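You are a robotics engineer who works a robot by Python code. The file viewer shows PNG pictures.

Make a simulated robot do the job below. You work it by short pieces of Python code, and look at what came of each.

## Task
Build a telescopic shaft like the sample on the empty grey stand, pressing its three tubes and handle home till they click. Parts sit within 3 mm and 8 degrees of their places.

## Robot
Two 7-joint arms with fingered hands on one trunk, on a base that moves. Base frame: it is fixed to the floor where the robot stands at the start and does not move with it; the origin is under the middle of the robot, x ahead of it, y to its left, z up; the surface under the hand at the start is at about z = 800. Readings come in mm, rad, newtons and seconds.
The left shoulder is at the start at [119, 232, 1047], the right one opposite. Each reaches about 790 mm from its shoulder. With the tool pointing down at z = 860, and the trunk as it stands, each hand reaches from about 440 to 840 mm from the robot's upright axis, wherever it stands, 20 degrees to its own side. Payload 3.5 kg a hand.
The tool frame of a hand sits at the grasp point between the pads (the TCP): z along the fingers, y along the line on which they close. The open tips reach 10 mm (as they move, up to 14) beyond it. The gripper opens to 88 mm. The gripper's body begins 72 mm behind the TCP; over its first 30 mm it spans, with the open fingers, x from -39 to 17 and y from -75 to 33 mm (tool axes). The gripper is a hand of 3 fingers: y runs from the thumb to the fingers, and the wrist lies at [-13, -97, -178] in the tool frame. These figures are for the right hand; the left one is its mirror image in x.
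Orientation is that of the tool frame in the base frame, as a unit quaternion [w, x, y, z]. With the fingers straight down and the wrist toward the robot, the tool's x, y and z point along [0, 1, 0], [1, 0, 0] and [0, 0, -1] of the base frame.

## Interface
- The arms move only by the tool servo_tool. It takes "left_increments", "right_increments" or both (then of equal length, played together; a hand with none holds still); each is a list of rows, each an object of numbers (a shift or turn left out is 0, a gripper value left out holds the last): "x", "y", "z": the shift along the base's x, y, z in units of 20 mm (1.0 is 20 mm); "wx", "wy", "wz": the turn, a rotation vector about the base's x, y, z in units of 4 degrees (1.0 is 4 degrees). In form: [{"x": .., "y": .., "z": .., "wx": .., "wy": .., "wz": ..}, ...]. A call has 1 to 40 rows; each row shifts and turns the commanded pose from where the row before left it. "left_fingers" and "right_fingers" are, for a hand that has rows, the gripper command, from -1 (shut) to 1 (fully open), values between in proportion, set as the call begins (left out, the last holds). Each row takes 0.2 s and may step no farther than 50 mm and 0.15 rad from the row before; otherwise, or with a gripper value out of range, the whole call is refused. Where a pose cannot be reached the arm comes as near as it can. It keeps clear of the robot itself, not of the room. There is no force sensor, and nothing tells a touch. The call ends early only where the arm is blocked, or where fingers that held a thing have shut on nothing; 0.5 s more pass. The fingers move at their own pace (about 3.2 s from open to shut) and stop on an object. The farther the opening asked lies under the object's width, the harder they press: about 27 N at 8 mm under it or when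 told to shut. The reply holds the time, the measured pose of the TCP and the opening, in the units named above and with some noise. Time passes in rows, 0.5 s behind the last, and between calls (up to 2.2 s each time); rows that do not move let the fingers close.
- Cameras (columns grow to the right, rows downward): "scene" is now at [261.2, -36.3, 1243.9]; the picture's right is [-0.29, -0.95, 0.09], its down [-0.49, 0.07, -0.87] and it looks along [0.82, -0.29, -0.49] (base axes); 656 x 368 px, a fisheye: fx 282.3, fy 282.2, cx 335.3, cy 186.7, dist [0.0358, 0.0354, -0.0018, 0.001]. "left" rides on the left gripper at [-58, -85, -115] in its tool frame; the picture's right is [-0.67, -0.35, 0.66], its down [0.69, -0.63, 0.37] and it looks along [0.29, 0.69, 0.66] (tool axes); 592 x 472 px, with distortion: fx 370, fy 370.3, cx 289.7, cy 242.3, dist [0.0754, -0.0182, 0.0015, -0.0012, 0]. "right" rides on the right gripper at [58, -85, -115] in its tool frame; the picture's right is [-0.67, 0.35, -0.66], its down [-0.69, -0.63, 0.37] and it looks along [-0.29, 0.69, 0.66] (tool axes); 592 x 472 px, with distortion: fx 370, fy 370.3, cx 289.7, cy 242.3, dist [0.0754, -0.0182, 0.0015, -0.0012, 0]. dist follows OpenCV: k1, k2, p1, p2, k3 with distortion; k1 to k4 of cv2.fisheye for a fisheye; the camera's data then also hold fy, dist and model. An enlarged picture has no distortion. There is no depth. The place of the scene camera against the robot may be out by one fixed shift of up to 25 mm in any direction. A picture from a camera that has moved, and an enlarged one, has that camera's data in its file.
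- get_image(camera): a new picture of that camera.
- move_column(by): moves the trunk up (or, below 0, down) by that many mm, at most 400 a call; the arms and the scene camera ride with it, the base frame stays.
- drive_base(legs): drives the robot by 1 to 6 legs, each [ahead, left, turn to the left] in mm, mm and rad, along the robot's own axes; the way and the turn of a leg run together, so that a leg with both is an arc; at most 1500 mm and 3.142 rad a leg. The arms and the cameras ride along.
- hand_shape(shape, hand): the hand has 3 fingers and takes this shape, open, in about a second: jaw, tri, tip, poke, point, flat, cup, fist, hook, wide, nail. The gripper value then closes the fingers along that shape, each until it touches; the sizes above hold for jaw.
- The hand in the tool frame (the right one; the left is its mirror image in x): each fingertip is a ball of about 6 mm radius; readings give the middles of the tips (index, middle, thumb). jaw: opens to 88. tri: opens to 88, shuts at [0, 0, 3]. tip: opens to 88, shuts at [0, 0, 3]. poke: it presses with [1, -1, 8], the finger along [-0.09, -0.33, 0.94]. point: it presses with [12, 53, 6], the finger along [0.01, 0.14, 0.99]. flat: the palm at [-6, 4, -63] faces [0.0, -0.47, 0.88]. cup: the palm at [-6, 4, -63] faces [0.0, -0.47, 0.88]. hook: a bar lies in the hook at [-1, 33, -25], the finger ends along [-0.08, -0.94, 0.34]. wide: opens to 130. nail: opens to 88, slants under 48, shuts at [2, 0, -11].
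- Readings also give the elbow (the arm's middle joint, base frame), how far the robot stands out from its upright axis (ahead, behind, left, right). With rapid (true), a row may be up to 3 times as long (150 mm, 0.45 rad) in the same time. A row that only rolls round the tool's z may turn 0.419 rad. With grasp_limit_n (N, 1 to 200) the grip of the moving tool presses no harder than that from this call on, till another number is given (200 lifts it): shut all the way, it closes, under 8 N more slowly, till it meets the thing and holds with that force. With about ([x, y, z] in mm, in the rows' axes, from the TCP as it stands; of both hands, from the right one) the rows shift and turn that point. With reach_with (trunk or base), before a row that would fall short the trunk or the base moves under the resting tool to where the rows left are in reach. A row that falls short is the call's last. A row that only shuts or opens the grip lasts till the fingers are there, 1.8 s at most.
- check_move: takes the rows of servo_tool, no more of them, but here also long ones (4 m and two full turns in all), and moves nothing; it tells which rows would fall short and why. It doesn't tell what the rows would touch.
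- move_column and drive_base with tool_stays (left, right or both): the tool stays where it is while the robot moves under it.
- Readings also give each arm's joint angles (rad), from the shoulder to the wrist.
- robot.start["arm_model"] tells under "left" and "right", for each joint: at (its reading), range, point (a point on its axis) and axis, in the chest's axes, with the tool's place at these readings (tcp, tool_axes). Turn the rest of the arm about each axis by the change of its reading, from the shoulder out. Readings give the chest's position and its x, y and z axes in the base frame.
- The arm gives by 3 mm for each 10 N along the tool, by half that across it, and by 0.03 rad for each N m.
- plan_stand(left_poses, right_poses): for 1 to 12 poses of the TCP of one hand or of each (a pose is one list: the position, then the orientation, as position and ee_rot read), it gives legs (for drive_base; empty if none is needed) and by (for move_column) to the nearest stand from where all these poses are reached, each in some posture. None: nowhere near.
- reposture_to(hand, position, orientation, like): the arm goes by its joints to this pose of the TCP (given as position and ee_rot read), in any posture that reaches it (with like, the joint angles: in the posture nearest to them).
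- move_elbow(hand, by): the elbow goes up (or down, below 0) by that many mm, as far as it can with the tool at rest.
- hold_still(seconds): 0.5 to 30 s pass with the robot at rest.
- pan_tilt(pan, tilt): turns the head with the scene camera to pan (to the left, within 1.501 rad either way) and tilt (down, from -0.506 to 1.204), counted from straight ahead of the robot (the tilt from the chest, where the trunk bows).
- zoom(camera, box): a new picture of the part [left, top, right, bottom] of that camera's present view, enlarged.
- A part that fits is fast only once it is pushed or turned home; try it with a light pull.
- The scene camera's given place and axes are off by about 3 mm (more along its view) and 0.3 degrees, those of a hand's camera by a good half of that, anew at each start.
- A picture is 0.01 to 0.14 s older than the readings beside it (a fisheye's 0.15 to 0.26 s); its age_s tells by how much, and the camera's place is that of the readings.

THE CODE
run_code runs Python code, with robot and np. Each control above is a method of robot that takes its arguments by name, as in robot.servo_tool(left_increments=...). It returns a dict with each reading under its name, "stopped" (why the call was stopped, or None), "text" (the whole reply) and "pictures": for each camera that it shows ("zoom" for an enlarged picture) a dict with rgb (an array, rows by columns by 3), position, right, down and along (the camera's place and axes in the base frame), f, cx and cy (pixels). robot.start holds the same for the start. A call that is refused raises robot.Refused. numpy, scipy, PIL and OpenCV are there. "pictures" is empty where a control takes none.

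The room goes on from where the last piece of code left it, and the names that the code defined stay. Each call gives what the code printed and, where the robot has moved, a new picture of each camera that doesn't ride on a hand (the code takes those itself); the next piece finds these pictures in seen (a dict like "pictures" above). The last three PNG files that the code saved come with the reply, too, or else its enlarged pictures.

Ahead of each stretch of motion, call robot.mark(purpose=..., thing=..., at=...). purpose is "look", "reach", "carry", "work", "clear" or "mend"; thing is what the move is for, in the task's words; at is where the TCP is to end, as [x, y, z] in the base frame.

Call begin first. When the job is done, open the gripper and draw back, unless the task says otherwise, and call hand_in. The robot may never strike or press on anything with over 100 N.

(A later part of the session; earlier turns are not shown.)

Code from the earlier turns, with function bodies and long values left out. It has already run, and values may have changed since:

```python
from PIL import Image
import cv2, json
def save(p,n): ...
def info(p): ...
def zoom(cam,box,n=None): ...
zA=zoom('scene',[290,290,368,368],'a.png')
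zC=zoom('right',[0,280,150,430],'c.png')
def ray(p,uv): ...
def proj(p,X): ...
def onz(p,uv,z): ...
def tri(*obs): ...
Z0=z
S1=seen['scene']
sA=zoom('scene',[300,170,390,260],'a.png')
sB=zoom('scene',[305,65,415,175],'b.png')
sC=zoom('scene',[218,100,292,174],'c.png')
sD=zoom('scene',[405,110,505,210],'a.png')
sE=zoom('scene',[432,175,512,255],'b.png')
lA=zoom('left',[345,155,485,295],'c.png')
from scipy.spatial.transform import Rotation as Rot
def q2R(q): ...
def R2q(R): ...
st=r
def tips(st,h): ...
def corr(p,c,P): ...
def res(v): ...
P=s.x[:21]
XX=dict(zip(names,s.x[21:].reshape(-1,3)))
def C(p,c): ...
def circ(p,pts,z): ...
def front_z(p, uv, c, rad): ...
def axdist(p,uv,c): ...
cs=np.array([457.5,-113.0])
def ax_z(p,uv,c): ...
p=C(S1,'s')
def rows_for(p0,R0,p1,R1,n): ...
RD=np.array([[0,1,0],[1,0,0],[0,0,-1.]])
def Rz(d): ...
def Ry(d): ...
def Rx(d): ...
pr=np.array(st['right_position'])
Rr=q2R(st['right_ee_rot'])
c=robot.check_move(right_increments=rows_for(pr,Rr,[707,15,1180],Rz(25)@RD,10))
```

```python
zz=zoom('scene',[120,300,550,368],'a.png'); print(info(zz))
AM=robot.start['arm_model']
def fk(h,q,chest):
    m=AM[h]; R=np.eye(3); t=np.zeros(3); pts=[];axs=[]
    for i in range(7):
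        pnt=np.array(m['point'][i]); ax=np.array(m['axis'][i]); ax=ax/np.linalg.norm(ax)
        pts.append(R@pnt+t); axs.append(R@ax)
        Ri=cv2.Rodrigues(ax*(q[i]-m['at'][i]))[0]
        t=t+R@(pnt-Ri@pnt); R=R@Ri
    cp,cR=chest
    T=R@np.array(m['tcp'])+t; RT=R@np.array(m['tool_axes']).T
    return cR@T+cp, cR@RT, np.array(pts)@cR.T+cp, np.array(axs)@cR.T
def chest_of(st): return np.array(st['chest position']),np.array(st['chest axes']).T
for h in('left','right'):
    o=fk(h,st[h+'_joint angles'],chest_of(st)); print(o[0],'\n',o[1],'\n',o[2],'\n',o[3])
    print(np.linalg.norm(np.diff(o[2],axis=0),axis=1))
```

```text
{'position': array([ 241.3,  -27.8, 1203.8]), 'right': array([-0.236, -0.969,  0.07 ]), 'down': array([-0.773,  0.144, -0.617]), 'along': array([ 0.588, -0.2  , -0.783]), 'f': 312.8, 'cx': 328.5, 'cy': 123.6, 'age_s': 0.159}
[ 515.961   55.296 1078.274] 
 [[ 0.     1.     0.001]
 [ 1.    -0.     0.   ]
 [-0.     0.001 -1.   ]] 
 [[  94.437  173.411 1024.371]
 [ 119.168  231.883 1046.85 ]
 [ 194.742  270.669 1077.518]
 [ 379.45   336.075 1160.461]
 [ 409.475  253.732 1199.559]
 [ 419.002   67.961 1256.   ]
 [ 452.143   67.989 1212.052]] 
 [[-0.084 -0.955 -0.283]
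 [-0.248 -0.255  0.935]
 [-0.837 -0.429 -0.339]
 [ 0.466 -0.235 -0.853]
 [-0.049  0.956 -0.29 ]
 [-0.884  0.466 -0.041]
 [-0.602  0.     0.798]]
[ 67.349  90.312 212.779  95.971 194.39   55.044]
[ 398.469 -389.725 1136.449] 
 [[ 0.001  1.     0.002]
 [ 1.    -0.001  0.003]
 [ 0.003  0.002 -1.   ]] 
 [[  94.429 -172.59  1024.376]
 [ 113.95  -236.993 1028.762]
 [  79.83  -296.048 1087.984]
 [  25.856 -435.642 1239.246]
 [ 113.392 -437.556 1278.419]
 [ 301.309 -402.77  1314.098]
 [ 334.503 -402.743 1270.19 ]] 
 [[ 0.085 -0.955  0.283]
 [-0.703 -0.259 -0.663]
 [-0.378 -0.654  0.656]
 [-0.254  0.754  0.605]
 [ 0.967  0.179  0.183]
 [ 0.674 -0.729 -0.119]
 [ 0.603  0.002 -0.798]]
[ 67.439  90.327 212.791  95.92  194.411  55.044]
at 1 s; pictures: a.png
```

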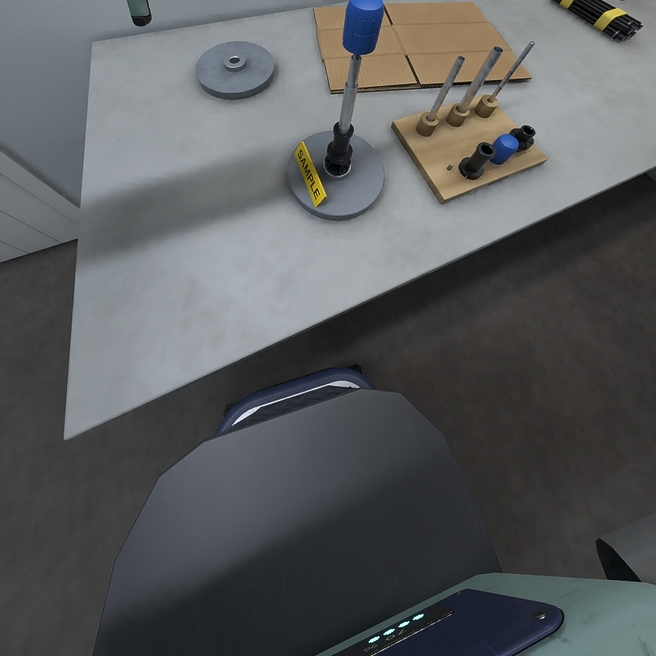

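```python
p=C(zz,'s')
print('corner',onz(p,(65,439),797),'edge',onz(p,(650,172),797))
for z in (100,200,300): print('base front',z,onz(p,(290,378),z),onz(p,(360,370),z),onz(p,(226,406),z))
for z in (600,750,900): print('belly',z,onz(p,(290,412),z),onz(p,(400,392),z),onz(p,(160,476),z))
def rlog(R): return cv2.Rodrigues(R)[0].ravel()
def jac(h,q,ch):
    T,RT,pts,axs=fk(h,q,ch)
    J=np.vstack([np.cross(axs,T-pts).T,axs.T*200])
    return T,RT,pts,J
def ik(h,q0,ch,pt,Rt,it=60):
    q=np.array(q0,float); lo,hi=np.array(AM[h]['range']).T
    for k in range(it):
        T,RT,pts,J=jac(h,q,ch)
        e=np.r_[pt-T,rlog(Rt@RT.T)*200]; n=np.linalg.norm(e)
        if n<0.3: break
        if n>40: e*=40/n
        dq=J.T@np.linalg.solve(J@J.T+100*np.eye(6),e)
        bad=((q+dq>hi)|(q+dq<lo))
        if bad.any():
            J=J*(~bad); dq=J.T@np.linalg.solve(J@J.T+100*np.eye(6),e)
        q=np.clip(q+dq,lo,hi)
    return q,n,pts
SAMP=np.c_[np.full(12,457.5),np.full(12,-113),np.linspace(830,1070,12)]
def clr(pts):
    ch=np.vstack([np.linspace(pts[i],pts[i+1],10) for i in range(1,6)])
    return np.linalg.norm(ch[:,None]-SAMP[None],axis=2).min()-15-55
def chest_for(bx,by,hd,dz,pitch=16.8,cx=59):
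    R=Rz(hd); return np.array([bx,by,1034.4+dz])+R@np.array([cx,3,0]), R@Ry(pitch)
def family(h,q0,ch,pt,Rt):
    q,n,pts=ik(h,q0,ch,pt,Rt,120)
    if n>2: return None
    lo,hi=np.array(AM[h]['range']).T
    out=[(q,pts)]
    for sg in (1,-1):
        qq=q.copy(); prev=None
        for k in range(14):
            J=jac(h,qq,ch)[3]; nv=np.linalg.svd(J)[2][-1]
            if prev is None: nv=nv*sg
            elif nv@prev<0: nv=-nv
            prev=nv; q2=qq+0.2*nv
            if (q2>hi).any() or (q2<lo).any(): break
            qq,n,pp=ik(h,q2,ch,pt,Rt,10)
            if n>2: break
            out=out+[(qq,pp)] if sg>0 else [(qq,pp)]+out
    return (q,pts),out
qR=np.array(st['right_joint angles']); qL=np.array(st['left_joint angles'])
for h,q0,b,yaws in [('right',qR,(75,75,15,100),(0,-20)),('right',qR,(75,75,15,200),(0,-20)),('right',qR,(90,120,10,200),(0,-30)),('right',qR,(90,0,15,200),(30,-20)),('right',qR,(90,-80,10,100),(60,-10)),('left',qL,(75,-225,-15,150),(0,-50)),('left',qL,(30,-330,0,100),(0,-50))]:
    ch=chest_for(*b); print(h,b)
    for nm,pt,yw in [('hubpick',[441,-408,848],yaws[1]),('runpick',[415,-310,862],yaws[1]),('midpick',[499,-274,957],yaws[1]),('hubplace',[707,15,850],yaws[0]),('bigplace',[707,15,978],yaws[0]),('thinhigh',[707,15,1180],yaws[0])]:
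        f=family(h,q0,ch,np.array(pt,float),Rz(yw)@RD)
        if f is None: print('  ',nm,'none'); continue
        print('  ',nm,f[0][0].round(2),f[0][1][3].round(),round(clr(f[0][1])),[(int(pp[3][2]),int(clr(pp))) for q,pp in f[1][::4]])
```

```text
corner [244.657 197.689 797.   ] edge [ 358.318 -625.769  797.   ]
base front 100 [230.446  12.95  100.   ] [ 200.811 -180.983  100.   ] [214.015 184.122 100.   ]
base front 200 [231.612   9.922 200.   ] [ 204.635 -166.62   200.   ] [216.655 165.744 200.   ]
base front 300 [232.779   6.894 300.   ] [ 208.459 -152.257  300.   ] [219.295 147.367 300.   ]
belly 600 [198.559   4.065 600.   ] [ 180.353 -160.703  600.   ] [178.738 177.152 600.   ]
belly 750 [209.506  -2.002 750.   ] [ 195.74  -126.591  750.   ] [194.519 128.878 750.   ]
belly 900 [220.454  -8.069 900.   ] [211.128 -92.48  900.   ] [210.3    80.603 900.   ]
right (75, 75, 15, 100)
   hubpick [ 1.49  2.56 -2.27  2.25  0.28 -0.35  1.77] [ 167. -385. 1251.] 149 [(1251, 149), (1277, 149), (1298, 152)]
   runpick none
   midpick none
   hubplace none
   bigplace [-1.11  2.56  1.4   1.76  1.55 -1.31  1.8 ] [ 479. -243. 1228.] 91 [(1228, 91)]
   thinhigh none
right (75, 75, 15, 200)
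   hubpick none
   runpick [ 1.32  1.96 -2.52  2.4  -0.2  -1.14  2.91] [ 329. -401. 1304.] 146 [(1303, 145), (1304, 145), (1304, 145), (1304, 145)]
   midpick [-0.14  2.42 -0.66  2.51  0.19 -0.87  3.  ] [ 377. -309. 1415.] 85 [(1415, 84)]
   hubplace none
   bigplace none
   thinhigh [-0.75  2.55  1.24  1.68  1.87 -1.37  1.64] [ 453. -237. 1386.] 209 [(1386, 209)]
right (90, 120, 10, 200)
   hubpick [ 1.36  1.99 -2.46  2.   -0.36 -0.68  2.97] [ 297. -377. 1308.] 199 [(1308, 198)]
   runpick none
   midpick [ 0.65  2.18 -1.23  2.49  0.59 -0.96  2.47] [ 292. -353. 1370.] 72 [(1258, 72), (1323, 72), (1352, 72), (1376, 72), (1404, 72)]
   hubplace none
   bigplace none
   thinhigh [-0.69  2.55  1.16  1.71  1.89 -1.27  1.56] [ 434. -222. 1396.] 212 [(1335, 189), (1395, 212)]
right (90, 0, 15, 200)
   hubpick none
   runpick none
   midpick none
   hubplace none
   bigplace none
   thinhigh none
right (90, -80, 10, 100)
   hubpick none
   runpick none
   midpick none
   hubplace none
   bigplace none
   thinhigh none
left (75, -225, -15, 150)
   hubpick [ 1.29  0.41 -1.37  1.99  0.92 -1.67  1.76] [ 507.  -64. 1029.] -34 [(899, 132), (889, 53), (946, -46), (1060, -20), (1183, 48), (1275, 115)]
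   runpick [ 1.17  0.66 -1.38  2.37  0.89 -1.81  1.85] [ 504.   22. 1025.] -55 [(903, 79), (871, 72), (903, 15), (996, -43), (1113, -53), (1226, 13)]
   midpick [ 1.16  0.89 -0.92  2.41  1.3  -1.78  1.53] [ 510.   81. 1069.] -24 [(903, 15), (902, -30), (981, -59), (1098, -14), (1207, 14), (1302, 29), (1375, 30)]
   hubplace [ 0.79  1.42 -0.87  1.86  0.98 -1.06  1.51] [ 423.  220. 1130.] 138 [(900, 13), (908, 100), (987, 134), (1090, 137), (1160, 137), (1206, 137), (1249, 137)]
   bigplace [ 0.93  1.63 -0.74  1.99  1.37 -1.24  1.44] [ 412.  231. 1200.] 155 [(938, 16), (955, 121), (1050, 151), (1163, 154), (1223, 154), (1256, 154), (1288, 154)]
   thinhigh [ 1.41  1.68 -0.64  1.83  1.95 -1.78  1.38] [ 420.  216. 1254.] 183 [(1340, 201), (1309, 191), (1286, 184), (1253, 182), (1186, 175), (1126, 145)]
left (30, -330, 0, 100)
   hubpick [ 1.25  0.46 -1.15  2.05  1.08 -1.61  1.32] [402. -43. 978.] -24 [(854, 150), (861, 79), (947, -8), (1072, -51), (1189, 20), (1266, 96)]
   runpick [ 1.06  0.75 -1.01  2.37  1.15 -1.66  1.26] [361.  52. 973.] 15 [(843, 79), (837, 74), (915, 31), (1031, 2), (1141, -14), (1235, 11), (1298, 49)]
   midpick [ 1.18  0.82 -0.67  2.2   1.58 -1.73  1.04] [ 381.   64. 1020.] -34 [(890, -6), (945, -36), (1047, -27), (1153, 2), (1244, 22), (1321, 30)]
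   hubplace [ 1.06  1.05 -0.7   1.37  1.26 -1.17  0.84] [ 339.  123. 1036.] 122 [(958, -59), (919, 4), (930, 77), (995, 115), (1075, 125), (1142, 124), (1200, 117)]
   bigplace [ 1.23  1.14 -0.59  1.44  1.49 -1.5   0.91] [ 350.  128. 1086.] 135 [(1015, -63), (977, -7), (982, 78), (1044, 124), (1125, 141), (1191, 147), (1249, 149)]
   thinhigh [ 1.71  1.1  -0.57  1.15  1.78 -1.99  0.96] [ 387.   88. 1186.] 159 [(1167, 27), (1138, 12), (1130, 58), (1160, 131), (1213, 180), (1266, 210), (1315, 229)]
at 1 s; pictures: none, as the robot has not moved
```

```python
import time
seed=np.array([0.9,1.5,-0.8,1.8,1.1,-1.2,1.4])
t0=time.time()
for b in [(30,0,0,150),(30,0,15,150),(30,0,15,250),(20,100,8,150),(20,100,8,250),(10,180,0,200),(45,-100,25,150),(55,-170,30,100)]:
    ch=chest_for(*b); print(b, fk('right',seed,ch)[2][1].round())
    for nm,pt,yws in [('hubpick',[441,-408,848],(0,)),('runpick',[415,-310,862],(0,)),('hubplace',[707,15,850],(10,40,70)),('thinhigh',[707,15,1180],(40,))]:
      for yw in yws:
        f=family('right',seed,ch,np.array(pt,float),Rz(yw)@RD)
        if f is None: print('  ',nm,yw,'none'); continue
        print('  ',nm,yw,f[0][0].round(2),f[0][1][3].round(),round(clr(f[0][1])),[(int(pp[3][2]),int(clr(pp))) for q,pp in f[1][::4]])
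print(time.time()-t0)
```

```text
(30, 0, 0, 150) [ 141. -234. 1177.]
   hubpick 0 [ 0.35  1.85 -0.83  2.2   0.43 -0.56  1.71] [ 177. -529. 1233.] 248 [(949, 247), (1067, 247), (1175, 247), (1225, 247), (1237, 247), (1244, 247), (1252, 247)]
   runpick 0 [ 0.46  1.69 -0.84  2.48  0.59 -1.07  1.84] [ 190. -533. 1188.] 165 [(879, 165), (953, 165), (1071, 165), (1165, 165), (1202, 165), (1223, 165), (1245, 165)]
   hubplace 10 [ 1.4   0.33 -1.05  1.04  0.95 -1.24  1.25] [ 423. -227. 1061.] -3 [(1000, -2), (988, -53), (1015, -30), (1079, 2), (1153, 15), (1208, 32)]
   hubplace 40 [ 1.41  0.39 -1.03  0.97  1.3  -0.97  0.41] [ 426. -244. 1067.] 24 [(1027, -12), (999, -56), (1005, -24), (1051, 17), (1117, 33), (1172, 38), (1197, 40)]
   hubplace 70 [ 1.49  0.27 -0.93  0.55  1.87 -1.12 -0.57] [ 431. -201. 1084.] 9 [(1075, -53), (1058, -56), (1055, -26), (1070, 0), (1097, 14), (1125, 20)]
   thinhigh 40 [ 1.91  0.51 -0.8   0.97  1.77 -1.67  0.64] [ 449. -233. 1236.] 135 [(1202, 85), (1177, 44), (1175, 44), (1209, 101), (1266, 163), (1324, 207), (1366, 233)]
(30, 0, 15, 150) [ 198. -198. 1177.]
   hubpick 0 [ 0.53  2.12 -1.51  2.25 -0.54 -0.58  2.8 ] [ 277. -461. 1302.] 229 [(1260, 221), (1284, 220), (1297, 224), (1306, 233)]
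   runpick 0 none
   hubplace 10 [ 1.19  0.75 -0.96  1.46  0.97 -1.39  1.48] [ 468. -261. 1054.] 30 [(973, 37), (938, -16), (947, -45), (1010, 12), (1099, 39), (1183, 51), (1247, 66)]
   hubplace 40 [ 1.19  0.84 -0.97  1.4   1.22 -1.01  0.68] [ 468. -283. 1067.] 56 [(980, 13), (944, -47), (958, -9), (1025, 43), (1109, 62), (1185, 70), (1235, 75), (1247, 76)]
   hubplace 70 [ 1.24  0.81 -0.97  1.18  1.81 -1.   -0.26] [ 475. -270. 1075.] 74 [(1000, -10), (970, -59), (984, 8), (1040, 60), (1108, 80), (1164, 88)]
   thinhigh 40 [ 1.73  0.98 -0.78  1.4   1.87 -1.74  0.87] [ 495. -266. 1225.] 132 [(1146, 45), (1123, -5), (1133, 20), (1189, 100), (1261, 157), (1328, 195), (1385, 219)]
(30, 0, 15, 250) [ 198. -198. 1277.]
   hubpick 0 [-0.09  1.73 -0.88  1.99 -0.44 -0.64  2.61] [ 277. -490. 1296.] 248 [(1310, 247), (1306, 247), (1300, 247), (1289, 247), (1261, 247), (1223, 247), (1168, 247)]
   runpick 0 [ 0.04  1.65 -0.94  2.29 -0.06 -1.01  2.36] [ 280. -490. 1270.] 165 [(1071, 165), (1146, 165), (1214, 165), (1258, 165), (1276, 165), (1286, 165), (1294, 165)]
   hubplace 10 [ 1.1   0.61 -1.03  1.2   0.75 -1.11  1.41] [ 450. -234. 1113.] 12 [(1061, 30), (1029, -15), (1032, -55), (1078, -6), (1149, 27), (1218, 54), (1265, 73)]
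   hubplace 40 [ 1.13  0.7  -1.09  1.14  1.11 -0.73  0.54] [ 457. -253. 1130.] 42 [(1063, 0), (1034, -51), (1044, -20), (1096, 27), (1164, 53), (1221, 70), (1245, 76), (1253, 78)]
   hubplace 70 [ 1.18  0.63 -1.03  0.85  1.89 -0.83 -0.6 ] [ 463. -229. 1134.] 48 [(1198, 79), (1166, 65), (1122, 39), (1082, 2), (1066, -48), (1080, -40)]
   thinhigh 40 [ 1.52  0.99 -0.81  1.53  1.68 -1.52  0.84] [ 491. -287. 1273.] 189 [(1174, 76), (1145, 9), (1160, 50), (1230, 151), (1314, 218), (1390, 257), (1453, 260)]
(20, 100, 8, 150) [ 162. -117. 1177.]
   hubpick 0 [ 1.47  2.07 -2.23  1.9  -1.   -0.13  2.85] [ 192. -402. 1269.] 241 [(1252, 243), (1256, 242), (1263, 241)]
   runpick 0 [ 0.5   2.11 -1.29  2.3  -0.26 -0.52  2.46] [ 217. -387. 1301.] 165 [(1250, 165), (1277, 165), (1292, 165), (1303, 165), (1317, 165)]
   hubplace 10 [ 1.18  0.8  -0.95  1.42  1.01 -1.23  1.24] [ 421. -225. 1060.] -5 [(978, 63), (943, 14), (953, -58), (1017, -20), (1103, 4), (1182, 26), (1241, 53)]
   hubplace 40 [ 1.21  0.86 -0.97  1.3   1.41 -0.93  0.36] [ 421. -237. 1073.] 20 [(988, 38), (955, -18), (970, -43), (1034, 6), (1112, 26), (1182, 41), (1221, 52), (1230, 56)]
   hubplace 70 [ 1.26  0.78 -0.93  1.01  1.99 -1.11 -0.53] [ 434. -210. 1076.] 17 [(1019, 17), (992, -35), (1002, -40), (1047, 5), (1104, 23), (1153, 38)]
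   thinhigh 40 [ 1.73  0.99 -0.77  1.3   1.94 -1.7   0.63] [ 448. -224. 1225.] 114 [(1162, 85), (1135, 26), (1141, 4), (1191, 78), (1258, 143), (1321, 188), (1375, 220)]
(20, 100, 8, 250) [ 162. -117. 1277.]
   hubpick 0 [-0.24  1.58 -0.46  1.66 -0.35 -0.13  2.07] [ 181. -421. 1263.] 248 [(1164, 248), (1228, 248), (1247, 247), (1257, 247), (1268, 248), (1283, 248)]
   runpick 0 [-0.01  1.71 -0.8   2.05 -0.2  -0.58  2.25] [ 212. -416. 1290.] 165 [(1100, 165), (1185, 165), (1242, 165), (1279, 165), (1297, 165), (1306, 165), (1314, 165)]
   hubplace 10 [ 1.11  0.65 -1.02  1.15  0.82 -0.96  1.16] [ 409. -194. 1119.] -22 [(1065, 55), (1033, 14), (1039, -41), (1086, -39), (1154, -2), (1218, 36), (1258, 64)]
   hubplace 40 [ 1.16  0.7  -1.09  1.02  1.4  -0.66  0.13] [ 418. -201. 1137.] 5 [(1072, 24), (1047, -23), (1058, -55), (1106, -12), (1166, 20), (1214, 45), (1230, 53)]
   hubplace 70 [ 1.23  0.55 -0.93  0.59  2.07 -1.01 -0.91] [ 430. -152. 1137.] -10 [(1115, -6), (1101, -39), (1104, -58), (1123, -26), (1150, 3)]
   thinhigh 40 [ 1.52  1.01 -0.8   1.43  1.78 -1.47  0.59] [ 440. -245. 1274.] 172 [(1188, 112), (1156, 38), (1169, 37), (1234, 129), (1313, 204), (1383, 250), (1441, 260)]
(10, 180, 0, 200) [ 121.  -54. 1227.]
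   hubpick 0 [ 1.06  1.73 -1.81  1.47  0.74  0.22  0.98] [ 193. -346. 1259.] 248 [(1273, 247), (1261, 247), (1251, 247), (1241, 247), (1229, 247)]
   runpick 0 [ 0.12  1.8  -0.72  1.91  0.16 -0.24  1.73] [ 147. -353. 1268.] 165 [(1049, 165), (1163, 165), (1233, 165), (1260, 165), (1274, 165), (1282, 165), (1289, 165)]
   hubplace 10 [ 1.21  0.66 -1.    1.1   1.02 -0.95  0.89] [ 374. -158. 1095.] -55 [(1043, 72), (1010, 37), (1014, -16), (1061, -56), (1130, -36), (1196, 11), (1238, 50)]
   hubplace 40 [ 1.25  0.65 -0.99  0.9   1.63 -0.84 -0.15] [ 381. -153. 1104.] -41 [(1061, 43), (1035, 5), (1040, -43), (1078, -52), (1130, -26), (1173, 3)]
   hubplace 70 none
   thinhigh 40 [ 1.68  0.88 -0.78  1.14  1.92 -1.59  0.35] [ 403. -178. 1251.] 130 [(1206, 138), (1175, 77), (1176, 44), (1220, 94), (1283, 163), (1344, 217), (1393, 249)]
(45, -100, 25, 150) [ 244. -265. 1177.]
   hubpick 0 [-0.03  2.11 -1.16  2.51 -0.31 -1.09  2.98] [ 390. -500. 1298.] 229 [(1297, 226)]
   runpick 0 none
   hubplace 10 [ 1.17  0.76 -0.96  1.5   0.97 -1.54  1.71] [ 520. -285. 1052.] 58 [(965, 5), (933, -53), (944, -10), (1007, 43), (1097, 66), (1183, 74), (1250, 79)]
   hubplace 40 [ 1.15  0.87 -0.96  1.5   1.1  -1.1   0.98] [ 521. -316. 1064.] 85 [(969, -15), (933, -54), (949, 25), (1019, 73), (1107, 90), (1185, 94), (1240, 93)]
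   hubplace 70 [ 1.2   0.89 -0.98  1.32  1.62 -0.92  0.04] [ 527. -315. 1077.] 115 [(1216, 121), (1189, 122), (1132, 121), (1057, 110), (986, 73), (951, -2), (971, -54)]
   thinhigh 40 [ 1.72  1.03 -0.79  1.49  1.83 -1.8   1.1 ] [ 548. -295. 1227.] 154 [(1113, 8), (1154, 91), (1227, 153), (1299, 190), (1363, 211), (1416, 221)]
(55, -170, 30, 100) [ 268. -317. 1127.]
   hubpick 0 none
   runpick 0 none
   hubplace 10 [ 1.28  0.76 -0.94  1.52  1.11 -1.72  1.84] [ 554. -295. 1025.] 74 [(930, -18), (902, -57), (915, 14), (979, 62), (1073, 79), (1161, 81), (1231, 77)]
   hubplace 40 [ 1.23  0.87 -0.93  1.54  1.16 -1.29  1.13] [ 557. -332. 1033.] 99 [(936, -35), (900, -34), (914, 46), (986, 90), (1079, 102), (1162, 102), (1227, 96)]
   hubplace 70 [ 1.26  0.91 -0.93  1.4   1.56 -1.05  0.27] [ 560. -338. 1044.] 132 [(950, -59), (916, -4), (934, 80), (1002, 124), (1084, 136), (1156, 135), (1200, 129)]
   thinhigh 40 [ 1.86  0.95 -0.8   1.34  1.87 -1.94  1.2 ] [ 568. -290. 1207.] 148 [(1114, 33), (1157, 108), (1223, 158), (1289, 188), (1347, 207)]
0.6525590419769287
at 1 s; pictures: none, as the robot has not moved
```

```python
def Rt(yaw,tilt=0): return Rz(yaw)@Rx(tilt)@RD
print(Rt(0,35), Rt(0,35)@[-13,-97,-178])
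lo,hi=np.array(AM['right']['range']).T
POS=[('hubpick',[441,-408,848],Rt(30)),('hubup',[441,-408,1030],Rt(30)),('runpick',[415,-310,865],Rt(10,35)),('runup',[415,-310,1050],Rt(10,35)),('hanpick',[428,-363,845],Rt(20)),('midpick',[499,-274,952],Rt(45)),('midup',[499,-274,1050],Rt(45)),('hubplace',[707,15,850],Rt(60)),('runplace',[707,15,905],Rt(15,35)),('bigplace',[707,15,972],Rt(60)),('thinhigh',[707,15,1180],Rt(60))]
for pitch,cx in ((16.8,59),(0,0)):
  outl=[]
  for dz in (50,100,150):
    for by in (0,-50,-100,-150):
      for hd in (10,15,20,25,30):
        bx=25-0.138*by; ch=chest_for(bx,by,hd,dz,pitch,cx); ok=True; cl=[];mg=[];q4=[];q6=[]
        for nm,pt,R in POS:
            q,n,pts=ik('right',seed,ch,np.array(pt,float),R,120)
            if n>2: ok=False;break
            cl.append(clr(pts)); mg.append(min((q-lo).min(),(hi-q).min())); q4.append(q[3]); q6.append(abs(q[5]))
        if ok: outl.append((round(min(cl)),round(min(mg),2),round(min(q4),2),round(max(q4),2),round(min(q6),2),(round(bx),by,hd,dz)))
  print(pitch)
  for o in sorted(outl,reverse=True)[:18]: print([float(a) for a in o[:5]],o[5])
```

```text
[[ 0.     1.     0.   ]
 [ 0.819  0.     0.574]
 [ 0.574  0.    -0.819]] [ -97.    -112.746  138.353]
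16.8
[58.0, 0.0, 1.1, 2.35, 0.11] (25, 0, 10, 150)
0
[35.0, 0.0, 0.25, 2.4, 0.04] (32, -50, 15, 100)
[33.0, 0.0, 0.88, 2.27, 0.2] (25, 0, 20, 150)
[26.0, 0.09, 0.5, 2.25, 0.21] (25, 0, 15, 100)
[14.0, 0.1, 0.53, 2.41, 0.03] (32, -50, 15, 150)
[9.0, 0.15, 0.66, 2.26, 0.15] (25, 0, 15, 150)
at 1 s; pictures: none, as the robot has not moved
```

```python
seeds=[seed,np.array([0.4,1.7,-0.5,2.2,1.5,-0.7,0.6]),np.array([0.6,1.3,-0.3,2.1,2.2,-0.9,-0.2])]
def best(h,ch,pt,R):
    al=[]
    for sd in seeds:
        f=family(h,sd,ch,np.array(pt,float),R)
        if f: al+=f[1]
    al=[a for a in al if a[0][5]<0]
    if not al: return None
    cost=lambda q:(((q-(lo+hi)/2)/(hi-lo)*2)**4).sum()
    return min(al,key=lambda a:cost(a[0]))
for b in [(30,-50,15,120),(30,-50,20,120),(35,-100,15,120),(35,-100,15,200)]:
    ch=chest_for(*b); print(b)
    for nm,pt,Rs in [('hubpick',[441,-408,848],[(0,0),(20,0),(40,0),(60,0)]),('runpick',[415,-310,865],[(-20,35),(10,35),(40,35)]),('hanpick',[428,-363,845],[(10,0),(40,0),(60,0)]),('midpick',[499,-274,952],[(20,0),(40,0),(60,0)]),('midup',[499,-274,1050],[(40,0),(60,0)]),('hubplace',[707,15,850],[(50,0),(60,0)]),('runplace',[707,15,905],[(0,35),(15,35),(30,35)]),('thinhigh',[707,15,1180],[(60,0)])]:
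        for a in Rs:
            o=best('right',ch,pt,Rt(*a))
            print('  ',nm,a, None if o is None else (o[0].round(2),o[1][3].round(),round(clr(o[1]))))
```

```text
.22]), array([ 294., -422., 1371.]), 126)
   midpick (40, 0) (array([-0.29,  1.4 ,  0.55,  2.38,  1.66, -1.18,  0.56]), array([ 232., -551., 1113.]), 142)
   midpick (60, 0) (array([-0.21,  1.39,  0.51,  2.25,  1.98, -1.22,  0.05]), array([ 242., -548., 1106.]), 154)
   midup (40, 0) (array([-0.21,  1.47,  0.85,  2.34,  2.05, -1.48,  0.68]), array([ 251., -548., 1136.]), 170)
   midup (60, 0) (array([-0.07,  1.44,  0.74,  2.22,  2.29, -1.56,  0.27]), array([ 265., -544., 1120.]), 181)
   hubplace (50, 0) (array([ 1.2 ,  0.67, -0.77,  1.3 ,  1.31, -1.18,  0.43]), array([ 471., -288., 1020.]), 66)
   hubplace (60, 0) (array([ 1.19,  0.63, -0.68,  1.23,  1.44, -1.22,  0.14]), array([ 469., -280., 1014.]), 70)
   runplace (0, 35) (array([ 0.95,  0.59, -0.42,  1.6 ,  0.94, -1.3 ,  1.52]), array([ 430., -306.,  962.]), 43)
   runplace (15, 35) (array([ 1.08,  0.78, -0.64,  1.48,  1.3 , -1.02,  1.17]), array([ 455., -334., 1013.]), 83)
   runplace (30, 35) (array([ 1.08,  0.65, -0.44,  1.29,  1.58, -1.21,  0.69]), array([ 455., -304.,  996.]), 92)
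   thinhigh (60, 0) (array([ 1.81,  0.76, -0.63,  1.1 ,  1.97, -1.86,  0.5 ]), array([ 504., -250., 1201.]), 113)
(30, -50, 20, 120)
   hubpick (0, 0) (array([-0.56,  0.53,  0.73,  2.4 ,  1.2 , -1.37,  0.62]), array([  63., -458.,  980.]), 238)
   hubpick (20, 0) (array([-0.53,  0.54,  0.8 ,  2.29,  1.53, -1.39,  0.14]), array([  72., -459.,  975.]), 238)
   hubpick (40, 0) (array([-0.46,  0.58,  0.84,  2.17,  1.83, -1.56, -0.21]), array([  94., -465.,  969.]), 236)
   hubpick (60, 0) (array([-0.45,  0.7 ,  0.81,  2.05,  2.08, -1.68, -0.48]), array([ 119., -487.,  986.]), 236)
   runpick (-20, 35) None
   runpick (10, 35) (array([-0.53,  0.44,  0.74,  2.33,  1.86, -1.36,  0.43]), array([  55., -437.,  962.]), 238)
   runpick (40, 35) (array([-0.44,  0.74,  0.65,  2.1 ,  2.26, -1.59,  0.13]), array([ 128., -490.,  988.]), 236)
   hanpick (10, 0) (array([-0.6 ,  0.54,  0.63,  2.48,  1.19, -1.32,  0.53]), array([  58., -460.,  987.]), 218)
   hanpick (40, 0) (array([-0.53,  0.58,  0.73,  2.32,  1.7 , -1.43, -0.12]), array([  80., -467.,  980.]), 238)
   hanpick (60, 0) (array([-0.5 ,  0.7 ,  0.72,  2.2 ,  1.97, -1.54, -0.42]), array([ 107., -487.,  993.]), 237)
   midpick (20, 0) (array([-0.67,  1.39,  0.81,  2.51,  1.38, -1.19,  1.11]), array([ 232., -542., 1150.]), 126)
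   midpick (40, 0) (array([-0.35,  1.15,  0.71,  2.42,  1.73, -1.41,  0.53]), array([ 223., -530., 1061.]), 142)
   midpick (60, 0) (array([-0.27,  1.15,  0.69,  2.29,  2.02, -1.47,  0.1 ]), array([ 237., -526., 1054.]), 154)
   midup (40, 0) (array([-0.35,  1.32,  1.04,  2.37,  2.1 , -1.6 ,  0.68]), array([ 252., -536., 1111.]), 170)
   midup (60, 0) (array([-0.23,  1.31,  0.95,  2.25,  2.33, -1.68,  0.3 ]), array([ 267., -531., 1098.]), 181)
   hubplace (50, 0) (array([ 1.11,  0.8 , -0.72,  1.42,  1.31, -1.18,  0.49]), array([ 482., -297., 1020.]), 74)
   hubplace (60, 0) (array([ 1.1 ,  0.78, -0.67,  1.35,  1.46, -1.2 ,  0.21]), array([ 481., -292., 1016.]), 80)
   runplace (0, 35) (array([ 0.85,  0.69, -0.34,  1.7 ,  0.96, -1.32,  1.56]), array([ 437., -310.,  958.]), 47)
   runplace (15, 35) (array([ 0.94,  0.85, -0.49,  1.58,  1.28, -1.07,  1.2 ]), array([ 458., -335., 1000.]), 84)
   runplace (30, 35) (array([ 0.97,  0.77, -0.38,  1.4 ,  1.59, -1.19,  0.73]), array([ 463., -313.,  994.]), 99)
   thinhigh (60, 0) (array([ 1.77,  0.95, -0.71,  1.23,  2.05, -1.81,  0.53]), array([ 517., -265., 1206.]), 120)
(35, -100, 15, 120)
   hubpick (0, 0) (array([-0.54,  0.89,  0.42,  2.51,  0.94, -1.31,  1.08]), array([  99., -570., 1026.]), 248)
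   hubpick (20, 0) (array([-0.44,  0.66,  0.56,  2.43,  1.32, -1.39,  0.41]), array([  83., -531.,  972.]), 267)
   hubpick (40, 0) (array([-0.43,  0.75,  0.59,  2.31,  1.63, -1.37, -0.01]), array([  99., -548.,  987.]), 277)
   hubpick (60, 0) (array([-0.39,  0.85,  0.58,  2.19,  1.92, -1.46, -0.35]), array([ 125., -563.,  999.]), 277)
   runpick (-20, 35) None
   runpick (10, 35) None
   runpick (40, 35) (array([-0.33,  0.91,  0.4 ,  2.22,  2.08, -1.32,  0.21]), array([ 147., -566.,  998.]), 237)
   hanpick (10, 0) None
   hanpick (40, 0) (array([-0.44,  0.79,  0.46,  2.44,  1.46, -1.3 ,  0.15]), array([ 102., -552.,  992.]), 239)
   hanpick (60, 0) (array([-0.43,  0.92,  0.46,  2.32,  1.76, -1.29, -0.24]), array([ 129., -573., 1016.]), 246)
   midpick (20, 0) (array([-0.6 ,  1.9 ,  0.68,  2.51,  1.19, -1.04,  1.56]), array([ 308., -565., 1235.]), 126)
   midpick (40, 0) (array([ 0.55,  2.1 , -0.57,  2.5 ,  1.23, -0.53,  0.99]), array([ 299., -549., 1283.]), 142)
   midpick (60, 0) (array([-0.07,  1.56,  0.3 ,  2.34,  1.84, -1.03,  0.22]), array([ 285., -590., 1143.]), 154)
   midup (40, 0) (array([ 1.35,  2.17, -0.97,  2.49,  1.94, -0.85,  0.63]), array([ 253., -563., 1283.]), 170)
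   midup (60, 0) (array([ 0.01,  1.59,  0.6 ,  2.3 ,  2.19, -1.35,  0.36]), array([ 293., -587., 1159.]), 181)
   hubplace (50, 0) (array([ 1.28,  0.56, -0.83,  1.2 ,  1.27, -1.16,  0.49]), array([ 482., -297., 1026.]), 73)
   hubplace (60, 0) (array([ 1.28,  0.54, -0.78,  1.13,  1.41, -1.16,  0.19]), array([ 482., -293., 1025.]), 80)
   runplace (0, 35) (array([ 1.05,  0.54, -0.54,  1.53,  0.88, -1.28,  1.63]), array([ 450., -326.,  974.]), 54)
   runplace (15, 35) (array([ 1.14,  0.66, -0.67,  1.42,  1.2 , -1.05,  1.25]), array([ 468., -344., 1007.]), 89)
   runplace (30, 35) (array([ 1.17,  0.6 , -0.56,  1.23,  1.53, -1.12,  0.75]), array([ 471., -325., 1008.]), 106)
   thinhigh (60, 0) (array([ 1.86,  0.62, -0.62,  0.99,  1.87, -1.85,  0.51]), array([ 507., -256., 1204.]), 126)
(35, -100, 15, 200)
   hubpick (0, 0) (array([-0.44,  0.62,  0.25,  2.33,  0.74, -1.19,  0.81]), array([  73., -516., 1039.]), 248)
   hubpick (20, 0) (array([-0.47,  0.71,  0.31,  2.25,  1.05, -1.02,  0.3 ]), array([  82., -537., 1060.]), 267)
   hubpick (40, 0) (array([-0.43,  0.74,  0.37,  2.15,  1.45, -1.1 , -0.21]), array([  96., -541., 1058.]), 280)
   hubpick (60, 0) (array([-0.37,  0.82,  0.36,  2.04,  1.76, -1.25, -0.58]), array([ 124., -553., 1064.]), 288)
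   runpick (-20, 35) (array([-0.58,  0.5 ,  0.08,  2.41,  0.51, -0.77,  1.28]), array([  23., -490., 1047.]), 219)
   runpick (10, 35) (array([-0.53,  1.25, -0.07,  2.24,  0.79, -0.21,  1.01]), array([ 166., -601., 1165.]), 238)
   runpick (40, 35) (array([-0.28,  0.83,  0.2 ,  2.04,  1.97, -1.22, -0.02]), array([ 145., -549., 1052.]), 237)
   hanpick (10, 0) (array([-0.45,  0.79,  0.08,  2.38,  0.63, -1.09,  0.89]), array([  97., -547., 1067.]), 218)
   hanpick (40, 0) (array([-0.45,  1.54, -0.2 ,  2.25,  0.36, -0.38,  1.  ]), array([ 235., -603., 1218.]), 239)
   hanpick (60, 0) (array([-0.11,  1.76, -0.6 ,  2.17,  0.49, -0.03,  0.58]), array([ 290., -587., 1256.]), 246)
   midpick (20, 0) (array([ 0.13,  1.37, -0.18,  2.49,  1.01, -1.35,  1.39]), array([ 292., -579., 1153.]), 126)
   midpick (40, 0) (array([ 0.04,  1.5 , -0.12,  2.4 ,  1.14, -0.95,  0.85]), array([ 289., -587., 1192.]), 142)
   midpick (60, 0) (array([ 0.06,  1.55, -0.12,  2.29,  1.54, -0.79,  0.18]), array([ 296., -586., 1207.]), 154)
   midup (40, 0) (array([ 0.67,  2.14, -0.63,  2.51,  1.38, -0.53,  0.9 ]), array([ 289., -548., 1373.]), 170)
   midup (60, 0) (array([-0.  ,  1.48,  0.35,  2.34,  1.91, -1.2 ,  0.28]), array([ 285., -589., 1201.]), 181)
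   hubplace (50, 0) (array([ 1.21,  0.46, -0.86,  1.01,  1.17, -0.95,  0.32]), array([ 465., -278., 1075.]), 60)
   hubplace (60, 0) (array([ 1.2 ,  0.42, -0.75,  0.92,  1.32, -0.99, -0.02]), array([ 463., -270., 1072.]), 62)
   runplace (0, 35) (array([ 0.96,  0.47, -0.58,  1.38,  0.73, -1.04,  1.52]), array([ 428., -319., 1026.]), 45)
   runplace (15, 35) (array([ 1.06,  0.57, -0.69,  1.27,  1.11, -0.86,  1.09]), array([ 450., -331., 1055.]), 80)
   runplace (30, 35) (array([ 1.09,  0.49, -0.54,  1.06,  1.48, -0.98,  0.51]), array([ 453., -307., 1056.]), 92)
   thinhigh (60, 0) (array([ 1.68,  0.66, -0.67,  1.16,  1.78, -1.69,  0.49]), array([ 512., -281., 1234.]), 166)
at 1 s; pictures: none, as the robot has not moved
```

```python
def az(p,uv,z,c):
    w=onz(p,uv,z)[:2]-np.asarray(c)[:2]; a=np.degrees(np.arctan2(w[1],w[0])); return round(a,1),round(a%45,1),round(np.linalg.norm(w),1)
print('sample hub',[az(C(sA,'s'),u,838,cs) for u in [(316,427),(256,401),(377,406),(235,352)]])
print('sample runner',[az(C(sA,'s'),u,863,cs) for u in [(327,364),(268,340),(386,345)]])
print('hub',[az(C(zC,'r'),u,838,XX['hub']) for u in [(386,339),(341,323),(331,274),(359,234),(403,221),(427,322)]])
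print('runner',[az(C(sE,'s'),u,822,XX['runner']) for u in [(158,418),(215,431),(124,367)]])
robot.mark(purpose='reach',thing='hub (slotted foot of the shaft)',at=[441,-408,849])
st=robot.move_column(by=120); print(st['text'])
```

```text
sample hub [(np.float64(166.6), np.float64(31.6), np.float64(17.0)), (np.float64(117.3), np.float64(27.3), np.float64(17.0)), (np.float64(-143.7), np.float64(36.3), np.float64(17.6)), (np.float64(72.9), np.float64(27.9), np.float64(17.5))]
sample runner [(np.float64(166.5), np.float64(31.5), np.float64(16.4)), (np.float64(119.0), np.float64(29.0), np.float64(16.4)), (np.float64(-145.9), np.float64(34.1), np.float64(16.8))]
hub [(np.float64(-146.4), np.float64(33.6), np.float64(17.7)), (np.float64(167.3), np.float64(32.3), np.float64(18.7)), (np.float64(119.8), np.float64(29.8), np.float64(18.2)), (np.float64(74.5), np.float64(29.5), np.float64(17.6)), (np.float64(29.6), np.float64(29.6), np.float64(17.9)), (np.float64(-103.7), np.float64(31.3), np.float64(17.4))]
runner [(np.float64(128.5), np.float64(38.5), np.float64(15.5)), (np.float64(-177.4), np.float64(2.6), np.float64(16.0)), (np.float64(66.5), np.float64(21.5), np.float64(14.6))]
time_s: 3.3
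left_position: [522.0, 53.8, 1196.4]
left_ee_rot: [-0.003, 0.707, 0.707, 0.001]
left_grip_width: 87.5
left_shape: jaw
left_fingertips: [[-5.4, 49.1, 2.4], [8.9, 50.6, 2.9], [-0.3, -49.4, 1.0]]
left_joint angles: [2.112, 0.897, -1.386, 1.688, 2.012, -1.747, 1.81]
left_elbow: [309.3, 326.8, 1337.1]
right_position: [402.4, -391.2, 1252.4]
right_ee_rot: [-0.002, 0.707, 0.707, 0.0]
right_grip_width: 87.8
right_shape: jaw
right_fingertips: [[4.8, 49.0, 1.6], [-8.7, 50.0, 2.6], [0.0, -49.6, 1.3]]
right_joint angles: [0.632, 2.29, -0.129, 1.854, 2.525, -1.358, 0.726]
right_elbow: [34.7, -469.6, 1357.2]
trunk travel left (down, up): [-242.0, 212.0]
robot x, y, heading: [1.1, -3.8, 0.001]
stands out: [586.0, 230.0, 389.0, 546.0]
chest position: [9.7, -1.4, 1165.8]
chest axes: [[0.9925, 0.0002, -0.1225], [0.0, 1.0, 0.0013], [0.1225, -0.0013, 0.9925]]
head pan, tilt: [-0.25, 0.618]
at 3 s; pictures: scene
```

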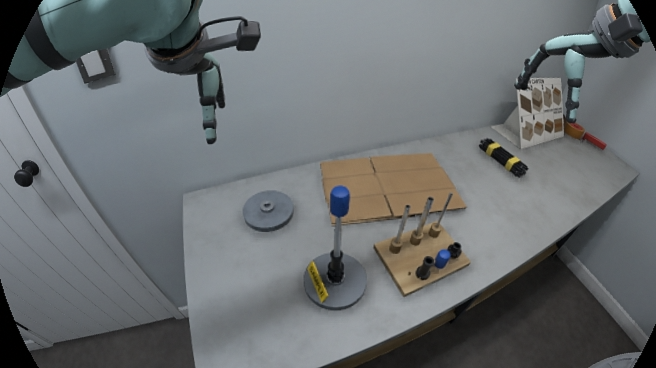

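```python
S2=seen['scene']; print(info(S2))
zz2=zoom('scene',[150,290,560,368],'a.png')
R2=robot.get_image(camera='right')['pictures']['right']; save(R2,'b.png')
L2=robot.get_image(camera='left')['pictures']['left']; save(L2,'c.png')
```

```text
{'position': array([ 159.5,  -28.4, 1363.2]), 'right': array([-0.245, -0.969,  0.029]), 'down': array([-0.657,  0.144, -0.74 ]), 'along': array([ 0.713, -0.2  , -0.672]), 'f': 282.3, 'cx': 335.3, 'cy': 186.7, 'fy': 282.2, 'dist': array([ 0.036,  0.035, -0.002,  0.001]), 'model': 'fisheye', 'age_s': 0.173}
at 3 s; pictures: a.png, b.png, c.png
```

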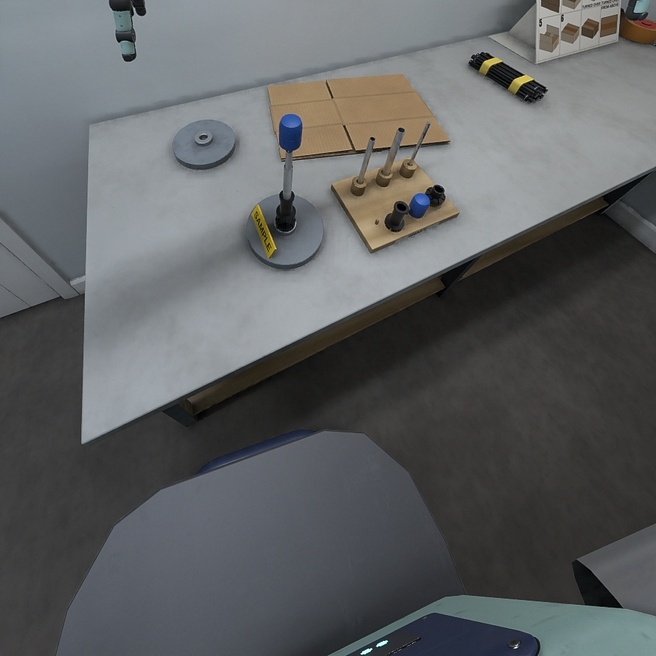

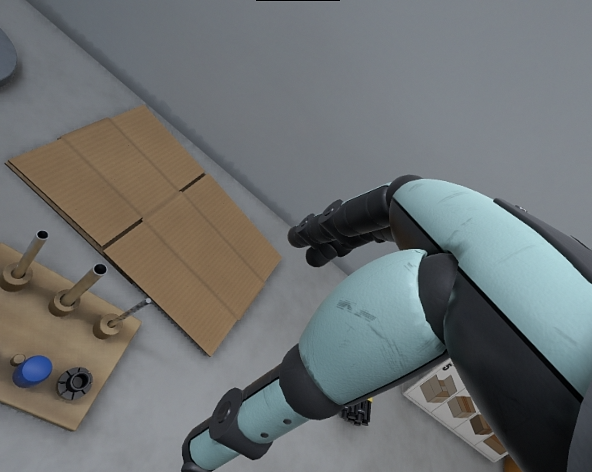

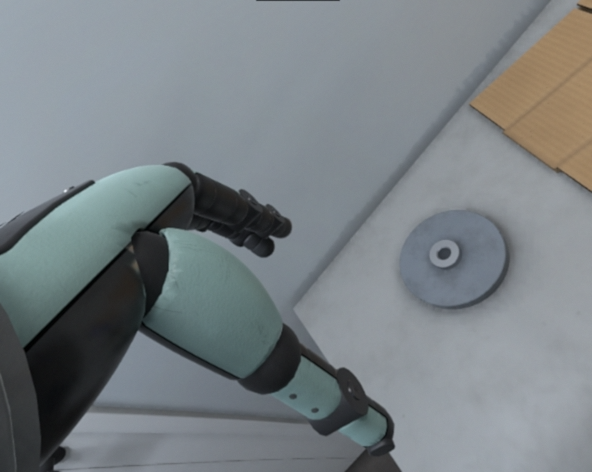

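```python
p=C(zz2,'s')
print('leg feet',onz(p,(190,426),0),onz(p,(443,297),0),'corner',onz(p,(82,443),797))
for z in (100,300): print('base',z,onz(p,(255,446),z))
for z in (400,600,750,900): print('belly',z,[onz(p,u,z).round() for u in [(160,489),(250,457),(322,431),(364,433),(401,467),(115,524),(440,530),(70,625)]])
p1=C(zz,'s')
for a,b in [((160,476),(160,489)),((160,476),(115,524)),((400,392),(364,433)),((445,437),(401,467)),((203,441),(160,489)),((570,612),(513,644))]: print(tri((p1,a),(p,b)))
def chest2(bx,by,hd): return chest_for(bx,by,hd,131.4,7.04,8.6)
for b in [(60,-50,20),(80,-60,20),(90,-80,18),(70,-60,25),(60,-60,30)]:
    ch=chest2(*b); print(b,fk('right',seed,ch)[2][1].round())
    for nm,pt,Rs in [('hubpick',[441,-408,848],[(40,0)]),('runpick',[415,-310,865],[(25,35)]),('hanpick',[428,-363,845],[(60,0)]),('midpick',[499,-274,952],[(60,0)]),('hubplace',[707,15,850],[(45,0),(60,0)]),('runplace',[707,15,905],[(25,35)]),('thinhigh',[707,15,1180],[(60,0)])]:
        for a in Rs:
            o=best('right',ch,pt,Rt(*a))
            print('  ',nm,a, None if o is None else (o[0].round(2),o[1][3].round(),round(clr(o[1]))))
```

```text
leg feet [324.279 194.054   0.   ] [ 460.445 -768.384    0.   ] corner [246.137 197.268 797.   ]
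base 100 [229.101   9.712 100.   ]
base 300 [218.437   4.826 300.   ]
belly 400 [array([200., 191., 400.]), array([200.,  15., 400.]), array([ 201., -140.,  400.]), array([ 176., -226.,  400.]), array([ 111., -279.,  400.]), array([176., 270., 400.]), array([  21., -309.,  400.]), array([ 85., 327., 400.])]
belly 600 [array([192., 147., 600.]), array([192.,   8., 600.]), array([ 192., -116.,  600.]), array([ 173., -184.,  600.]), array([ 121., -226.,  600.]), array([173., 210., 600.]), array([  50., -250.,  600.]), array([100., 256., 600.])]
belly 750 [array([186., 115., 750.]), array([186.,   2., 750.]), array([186., -98., 750.]), array([ 171., -153.,  750.]), array([ 129., -186.,  750.]), array([170., 165., 750.]), array([  71., -206.,  750.]), array([112., 202., 750.])]
belly 900 [array([180.,  82., 900.]), array([180.,  -4., 900.]), array([180., -79., 900.]), array([ 168., -121.,  900.]), array([ 137., -147.,  900.]), array([168., 120., 900.]), array([  93., -162.,  900.]), array([124., 148., 900.])]
(array([190.5, 120.8, 753.6]), [8.1, 8.1])
(array([171.4, 222. , 508.5]), [14.9, 14.9])
(array([ 172.5, -192. ,  511.2]), [10.9, 10.9])
(array([ 118.9, -218.2,  591.4]), [9.8, 9.8])
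(array([193.6, 155.1, 514.7]), [10.9, 10.9])
(array([ -61.5, -295.1,  574.3]), [2.0, 2.0])
(60, -50, 20) [ 197. -249. 1167.]
   hubpick (40, 0) (array([-0.55,  0.62,  0.7 ,  2.15,  1.74, -1.51, -0.19]), array([  92., -482.,  978.]), 264)
   runpick (25, 35) (array([-0.57,  0.63,  0.57,  2.18,  1.98, -1.42,  0.28]), array([  90., -481.,  978.]), 240)
   hanpick (60, 0) (array([-0.58,  0.76,  0.57,  2.17,  1.87, -1.46, -0.4 ]), array([ 109., -507., 1004.]), 246)
   midpick (60, 0) (array([-0.33,  1.26,  0.45,  2.25,  1.92, -1.31,  0.08]), array([ 242., -545., 1089.]), 154)
   hubplace (45, 0) (array([ 1.  ,  0.67, -0.77,  1.28,  1.22, -1.14,  0.54]), array([ 466., -285., 1033.]), 59)
   hubplace (60, 0) (array([ 0.99,  0.63, -0.67,  1.17,  1.43, -1.17,  0.1 ]), array([ 465., -277., 1028.]), 66)
   runplace (25, 35) (array([ 0.85,  0.66, -0.44,  1.31,  1.47, -1.11,  0.77]), array([ 447., -309., 1007.]), 86)
   thinhigh (60, 0) (array([ 1.58,  0.79, -0.64,  1.11,  1.95, -1.81,  0.47]), array([ 502., -256., 1210.]), 125)
(80, -60, 20) [ 217. -259. 1167.]
   hubpick (40, 0) (array([-0.61,  0.57,  0.7 ,  2.22,  1.72, -1.5 , -0.18]), array([  91., -485.,  979.]), 253)
   runpick (25, 35) (array([-0.63,  0.59,  0.56,  2.25,  1.96, -1.4 ,  0.27]), array([  90., -487.,  982.]), 240)
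   hanpick (60, 0) (array([-0.64,  0.73,  0.56,  2.25,  1.84, -1.44, -0.4 ]), array([ 110., -513., 1007.]), 246)
   midpick (60, 0) (array([-0.37,  1.25,  0.48,  2.33,  1.88, -1.3 ,  0.14]), array([ 252., -556., 1089.]), 154)
   hubplace (45, 0) (array([ 0.98,  0.67, -0.79,  1.36,  1.18, -1.18,  0.63]), array([ 483., -298., 1028.]), 70)
   hubplace (60, 0) (array([ 0.96,  0.63, -0.69,  1.27,  1.38, -1.18,  0.19]), array([ 481., -292., 1022.]), 79)
   runplace (25, 35) (array([ 0.86,  0.74, -0.57,  1.41,  1.45, -1.03,  0.88]), array([ 469., -334., 1017.]), 102)
   thinhigh (60, 0) (array([ 1.59,  0.82, -0.69,  1.22,  1.97, -1.78,  0.55]), array([ 522., -273., 1211.]), 136)
(90, -80, 18) [ 220. -284. 1167.]
   hubpick (40, 0) (array([-0.62,  0.63,  0.61,  2.29,  1.64, -1.42, -0.12]), array([  92., -514.,  987.]), 263)
   runpick (25, 35) (array([-0.63,  0.67,  0.45,  2.31,  1.86, -1.26,  0.3 ]), array([  96., -522.,  994.]), 240)
   hanpick (60, 0) (array([-0.57,  0.7 ,  0.5 ,  2.31,  1.78, -1.49, -0.31]), array([ 114., -526.,  990.]), 246)
   midpick (60, 0) (array([-0.3 ,  1.39,  0.34,  2.38,  1.8 , -1.15,  0.21]), array([ 275., -582., 1119.]), 154)
   hubplace (45, 0) (array([ 1.05,  0.6 , -0.88,  1.32,  1.17, -1.15,  0.68]), array([ 492., -304., 1035.]), 75)
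   hubplace (60, 0) (array([ 1.03,  0.57, -0.78,  1.23,  1.37, -1.15,  0.23]), array([ 489., -299., 1029.]), 85)
   runplace (25, 35) (array([ 0.91,  0.65, -0.6 ,  1.38,  1.39, -1.04,  0.92]), array([ 475., -340., 1014.]), 105)
   thinhigh (60, 0) (array([ 1.62,  0.73, -0.7 ,  1.18,  1.93, -1.78,  0.57]), array([ 525., -277., 1213.]), 144)
(70, -60, 25) [ 224. -247. 1167.]
   hubpick (40, 0) (array([-0.64,  0.48,  0.81,  2.21,  1.76, -1.55, -0.22]), array([  93., -467.,  975.]), 242)
   runpick (25, 35) (array([-0.67,  0.49,  0.67,  2.24,  2.  , -1.46,  0.25]), array([  89., -468.,  979.]), 240)
   hanpick (60, 0) (array([-0.62,  0.53,  0.71,  2.24,  1.89, -1.65, -0.38]), array([ 108., -475.,  976.]), 242)
   midpick (60, 0) (array([-0.47,  1.1 ,  0.63,  2.34,  1.91, -1.43,  0.13]), array([ 244., -540., 1063.]), 154)
   hubplace (45, 0) (array([ 0.91,  0.78, -0.74,  1.42,  1.19, -1.17,  0.66]), array([ 488., -301., 1030.]), 73)
   hubplace (60, 0) (array([ 0.89,  0.75, -0.66,  1.33,  1.4 , -1.16,  0.22]), array([ 486., -296., 1025.]), 83)
   runplace (25, 35) (array([ 0.74,  0.78, -0.42,  1.46,  1.44, -1.09,  0.89]), array([ 466., -330., 1005.]), 100)
   thinhigh (60, 0) (array([ 1.56,  0.99, -0.75,  1.28,  2.03, -1.73,  0.55]), array([ 525., -281., 1219.]), 140)
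(60, -60, 30) [ 230. -232. 1167.]
   hubpick (40, 0) (array([-0.68,  0.39,  0.91,  2.19,  1.79, -1.59, -0.25]), array([  94., -449.,  972.]), 232)
   runpick (25, 35) (array([-0.71,  0.4 ,  0.77,  2.22,  2.04, -1.52,  0.23]), array([  89., -451.,  977.]), 232)
   hanpick (60, 0) (array([-0.66,  0.44,  0.81,  2.22,  1.93, -1.7 , -0.41]), array([ 108., -458.,  973.]), 231)
   midpick (60, 0) (array([-0.55,  0.98,  0.76,  2.34,  1.95, -1.51,  0.11]), array([ 237., -524., 1049.]), 154)
   hubplace (45, 0) (array([ 0.83,  0.9 , -0.7 ,  1.48,  1.2 , -1.14,  0.69]), array([ 493., -304., 1036.]), 75)
   hubplace (60, 0) (array([ 0.8 ,  0.84, -0.58,  1.39,  1.41, -1.16,  0.23]), array([ 488., -298., 1025.]), 85)
   runplace (25, 35) (array([ 0.65,  0.89, -0.37,  1.5 ,  1.47, -1.04,  0.89]), array([ 469., -335., 1013.]), 103)
   thinhigh (60, 0) (array([ 1.5 ,  1.12, -0.72,  1.34,  2.05, -1.73,  0.57]), array([ 528., -282., 1217.]), 134)
at 3 s; pictures: none, as the robot has not moved
```

```python
robot.mark(purpose='reach',thing='hub (slotted foot of the shaft)',at=[441,-408,849])
st=robot.drive_base(legs=[[32,-91,0.436]]); print(st['text'])
robot.mark(purpose='look',thing='parts board and empty stand',at=st['right_position'])
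st=robot.pan_tilt(pan=-0.78,tilt=0.62)
```

```text
time_s: 5.4
left_position: [500.6, 186.0, 1195.4]
left_ee_rot: [-0.002, 0.539, 0.842, 0.001]
left_grip_width: 87.5
left_shape: jaw
left_fingertips: [[-5.4, 49.1, 2.4], [8.9, 50.6, 2.9], [-0.3, -49.4, 1.0]]
left_joint angles: [2.112, 0.901, -1.386, 1.693, 2.014, -1.749, 1.812]
left_elbow: [194.0, 350.3, 1337.4]
right_position: [580.2, -267.1, 1253.8]
right_ee_rot: [-0.001, 0.539, 0.843, 0.0]
right_grip_width: 87.8
right_shape: jaw
right_fingertips: [[4.8, 49.0, 1.6], [-8.7, 50.0, 2.6], [0.0, -49.6, 1.3]]
right_joint angles: [0.634, 2.292, -0.129, 1.852, 2.527, -1.36, 0.726]
right_elbow: [278.4, -491.7, 1357.5]
trunk travel left (down, up): [-242.0, 212.0]
robot x, y, heading: [49.2, -81.6, 0.437]
stands out: [585.0, 254.0, 389.0, 546.0]
chest position: [59.5, -78.5, 1166.5]
chest axes: [[0.9007, 0.4166, -0.1228], [-0.4196, 0.9077, 0.0017], [0.1122, 0.05, 0.9924]]
head pan, tilt: [-0.25, 0.618]
at 7 s; pictures: scene
```

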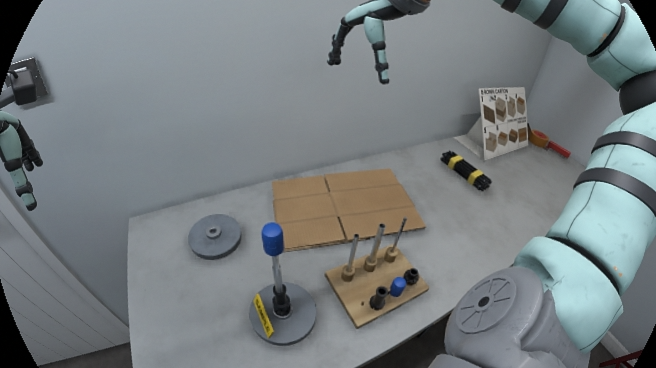

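```python
S3=seen['scene']
def draw(p,items,n):
    im=np.ascontiguousarray(np.asarray(p['rgb']).astype(np.uint8)).copy()
    for it in items:
        c,d=np.array(it[0],float),it[1]
        ax=np.array(it[2],float) if len(it)>2 else np.array([0,0,1.])
        u=np.cross(ax,[0,1,0]);u/=np.linalg.norm(u);v=np.cross(ax,u)
        t=np.linspace(0,2*np.pi,25)[:-1]
        for q in proj(p,c+d/2*(np.outer(np.cos(t),u)+np.outer(np.sin(t),v))):
            if abs(q).max()<5000: cv2.circle(im,(int(round(q[0]*16)),int(round(q[1]*16))),16,(255,0,0),-1,cv2.LINE_AA,4)
    Image.fromarray(im).save(n)
def zoom_at(cam,X,half,full=None):
    f=full or robot.get_image(camera=cam)['pictures'][cam]
    u=proj(C(f,cam[0]),X); h,w=f['rgb'].shape[:2]
    hy=half*(1 if cam=='scene' else 0.8)
    b=[max(0,u[0]-half),max(0,u[1]-hy),min(w,u[0]+half),min(h,u[1]+hy)]
    return zoom(cam,b)
s3a=zoom_at('scene',XX['stand'],25); draw(C(s3a,'s'),[(XX['stand'],40),(XX['stand'],20)],'a.png')
r3a=zoom_at('right',XX['stand'],30); draw(C(r3a,'r'),[(XX['stand'],40),(XX['stand'],20)],'b.png')
s3b=zoom_at('scene',[470,-350,900],52); draw(C(s3b,'s'),[(XX['hub'],21),(XX['runner'],24.2),(XX['handle'],26.4),(XX['big'],14),(XX['mid'],10.4),(XX['thin'],7)],'c.png')
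```

```text
at 7 s; pictures: a.png, b.png, c.png
```

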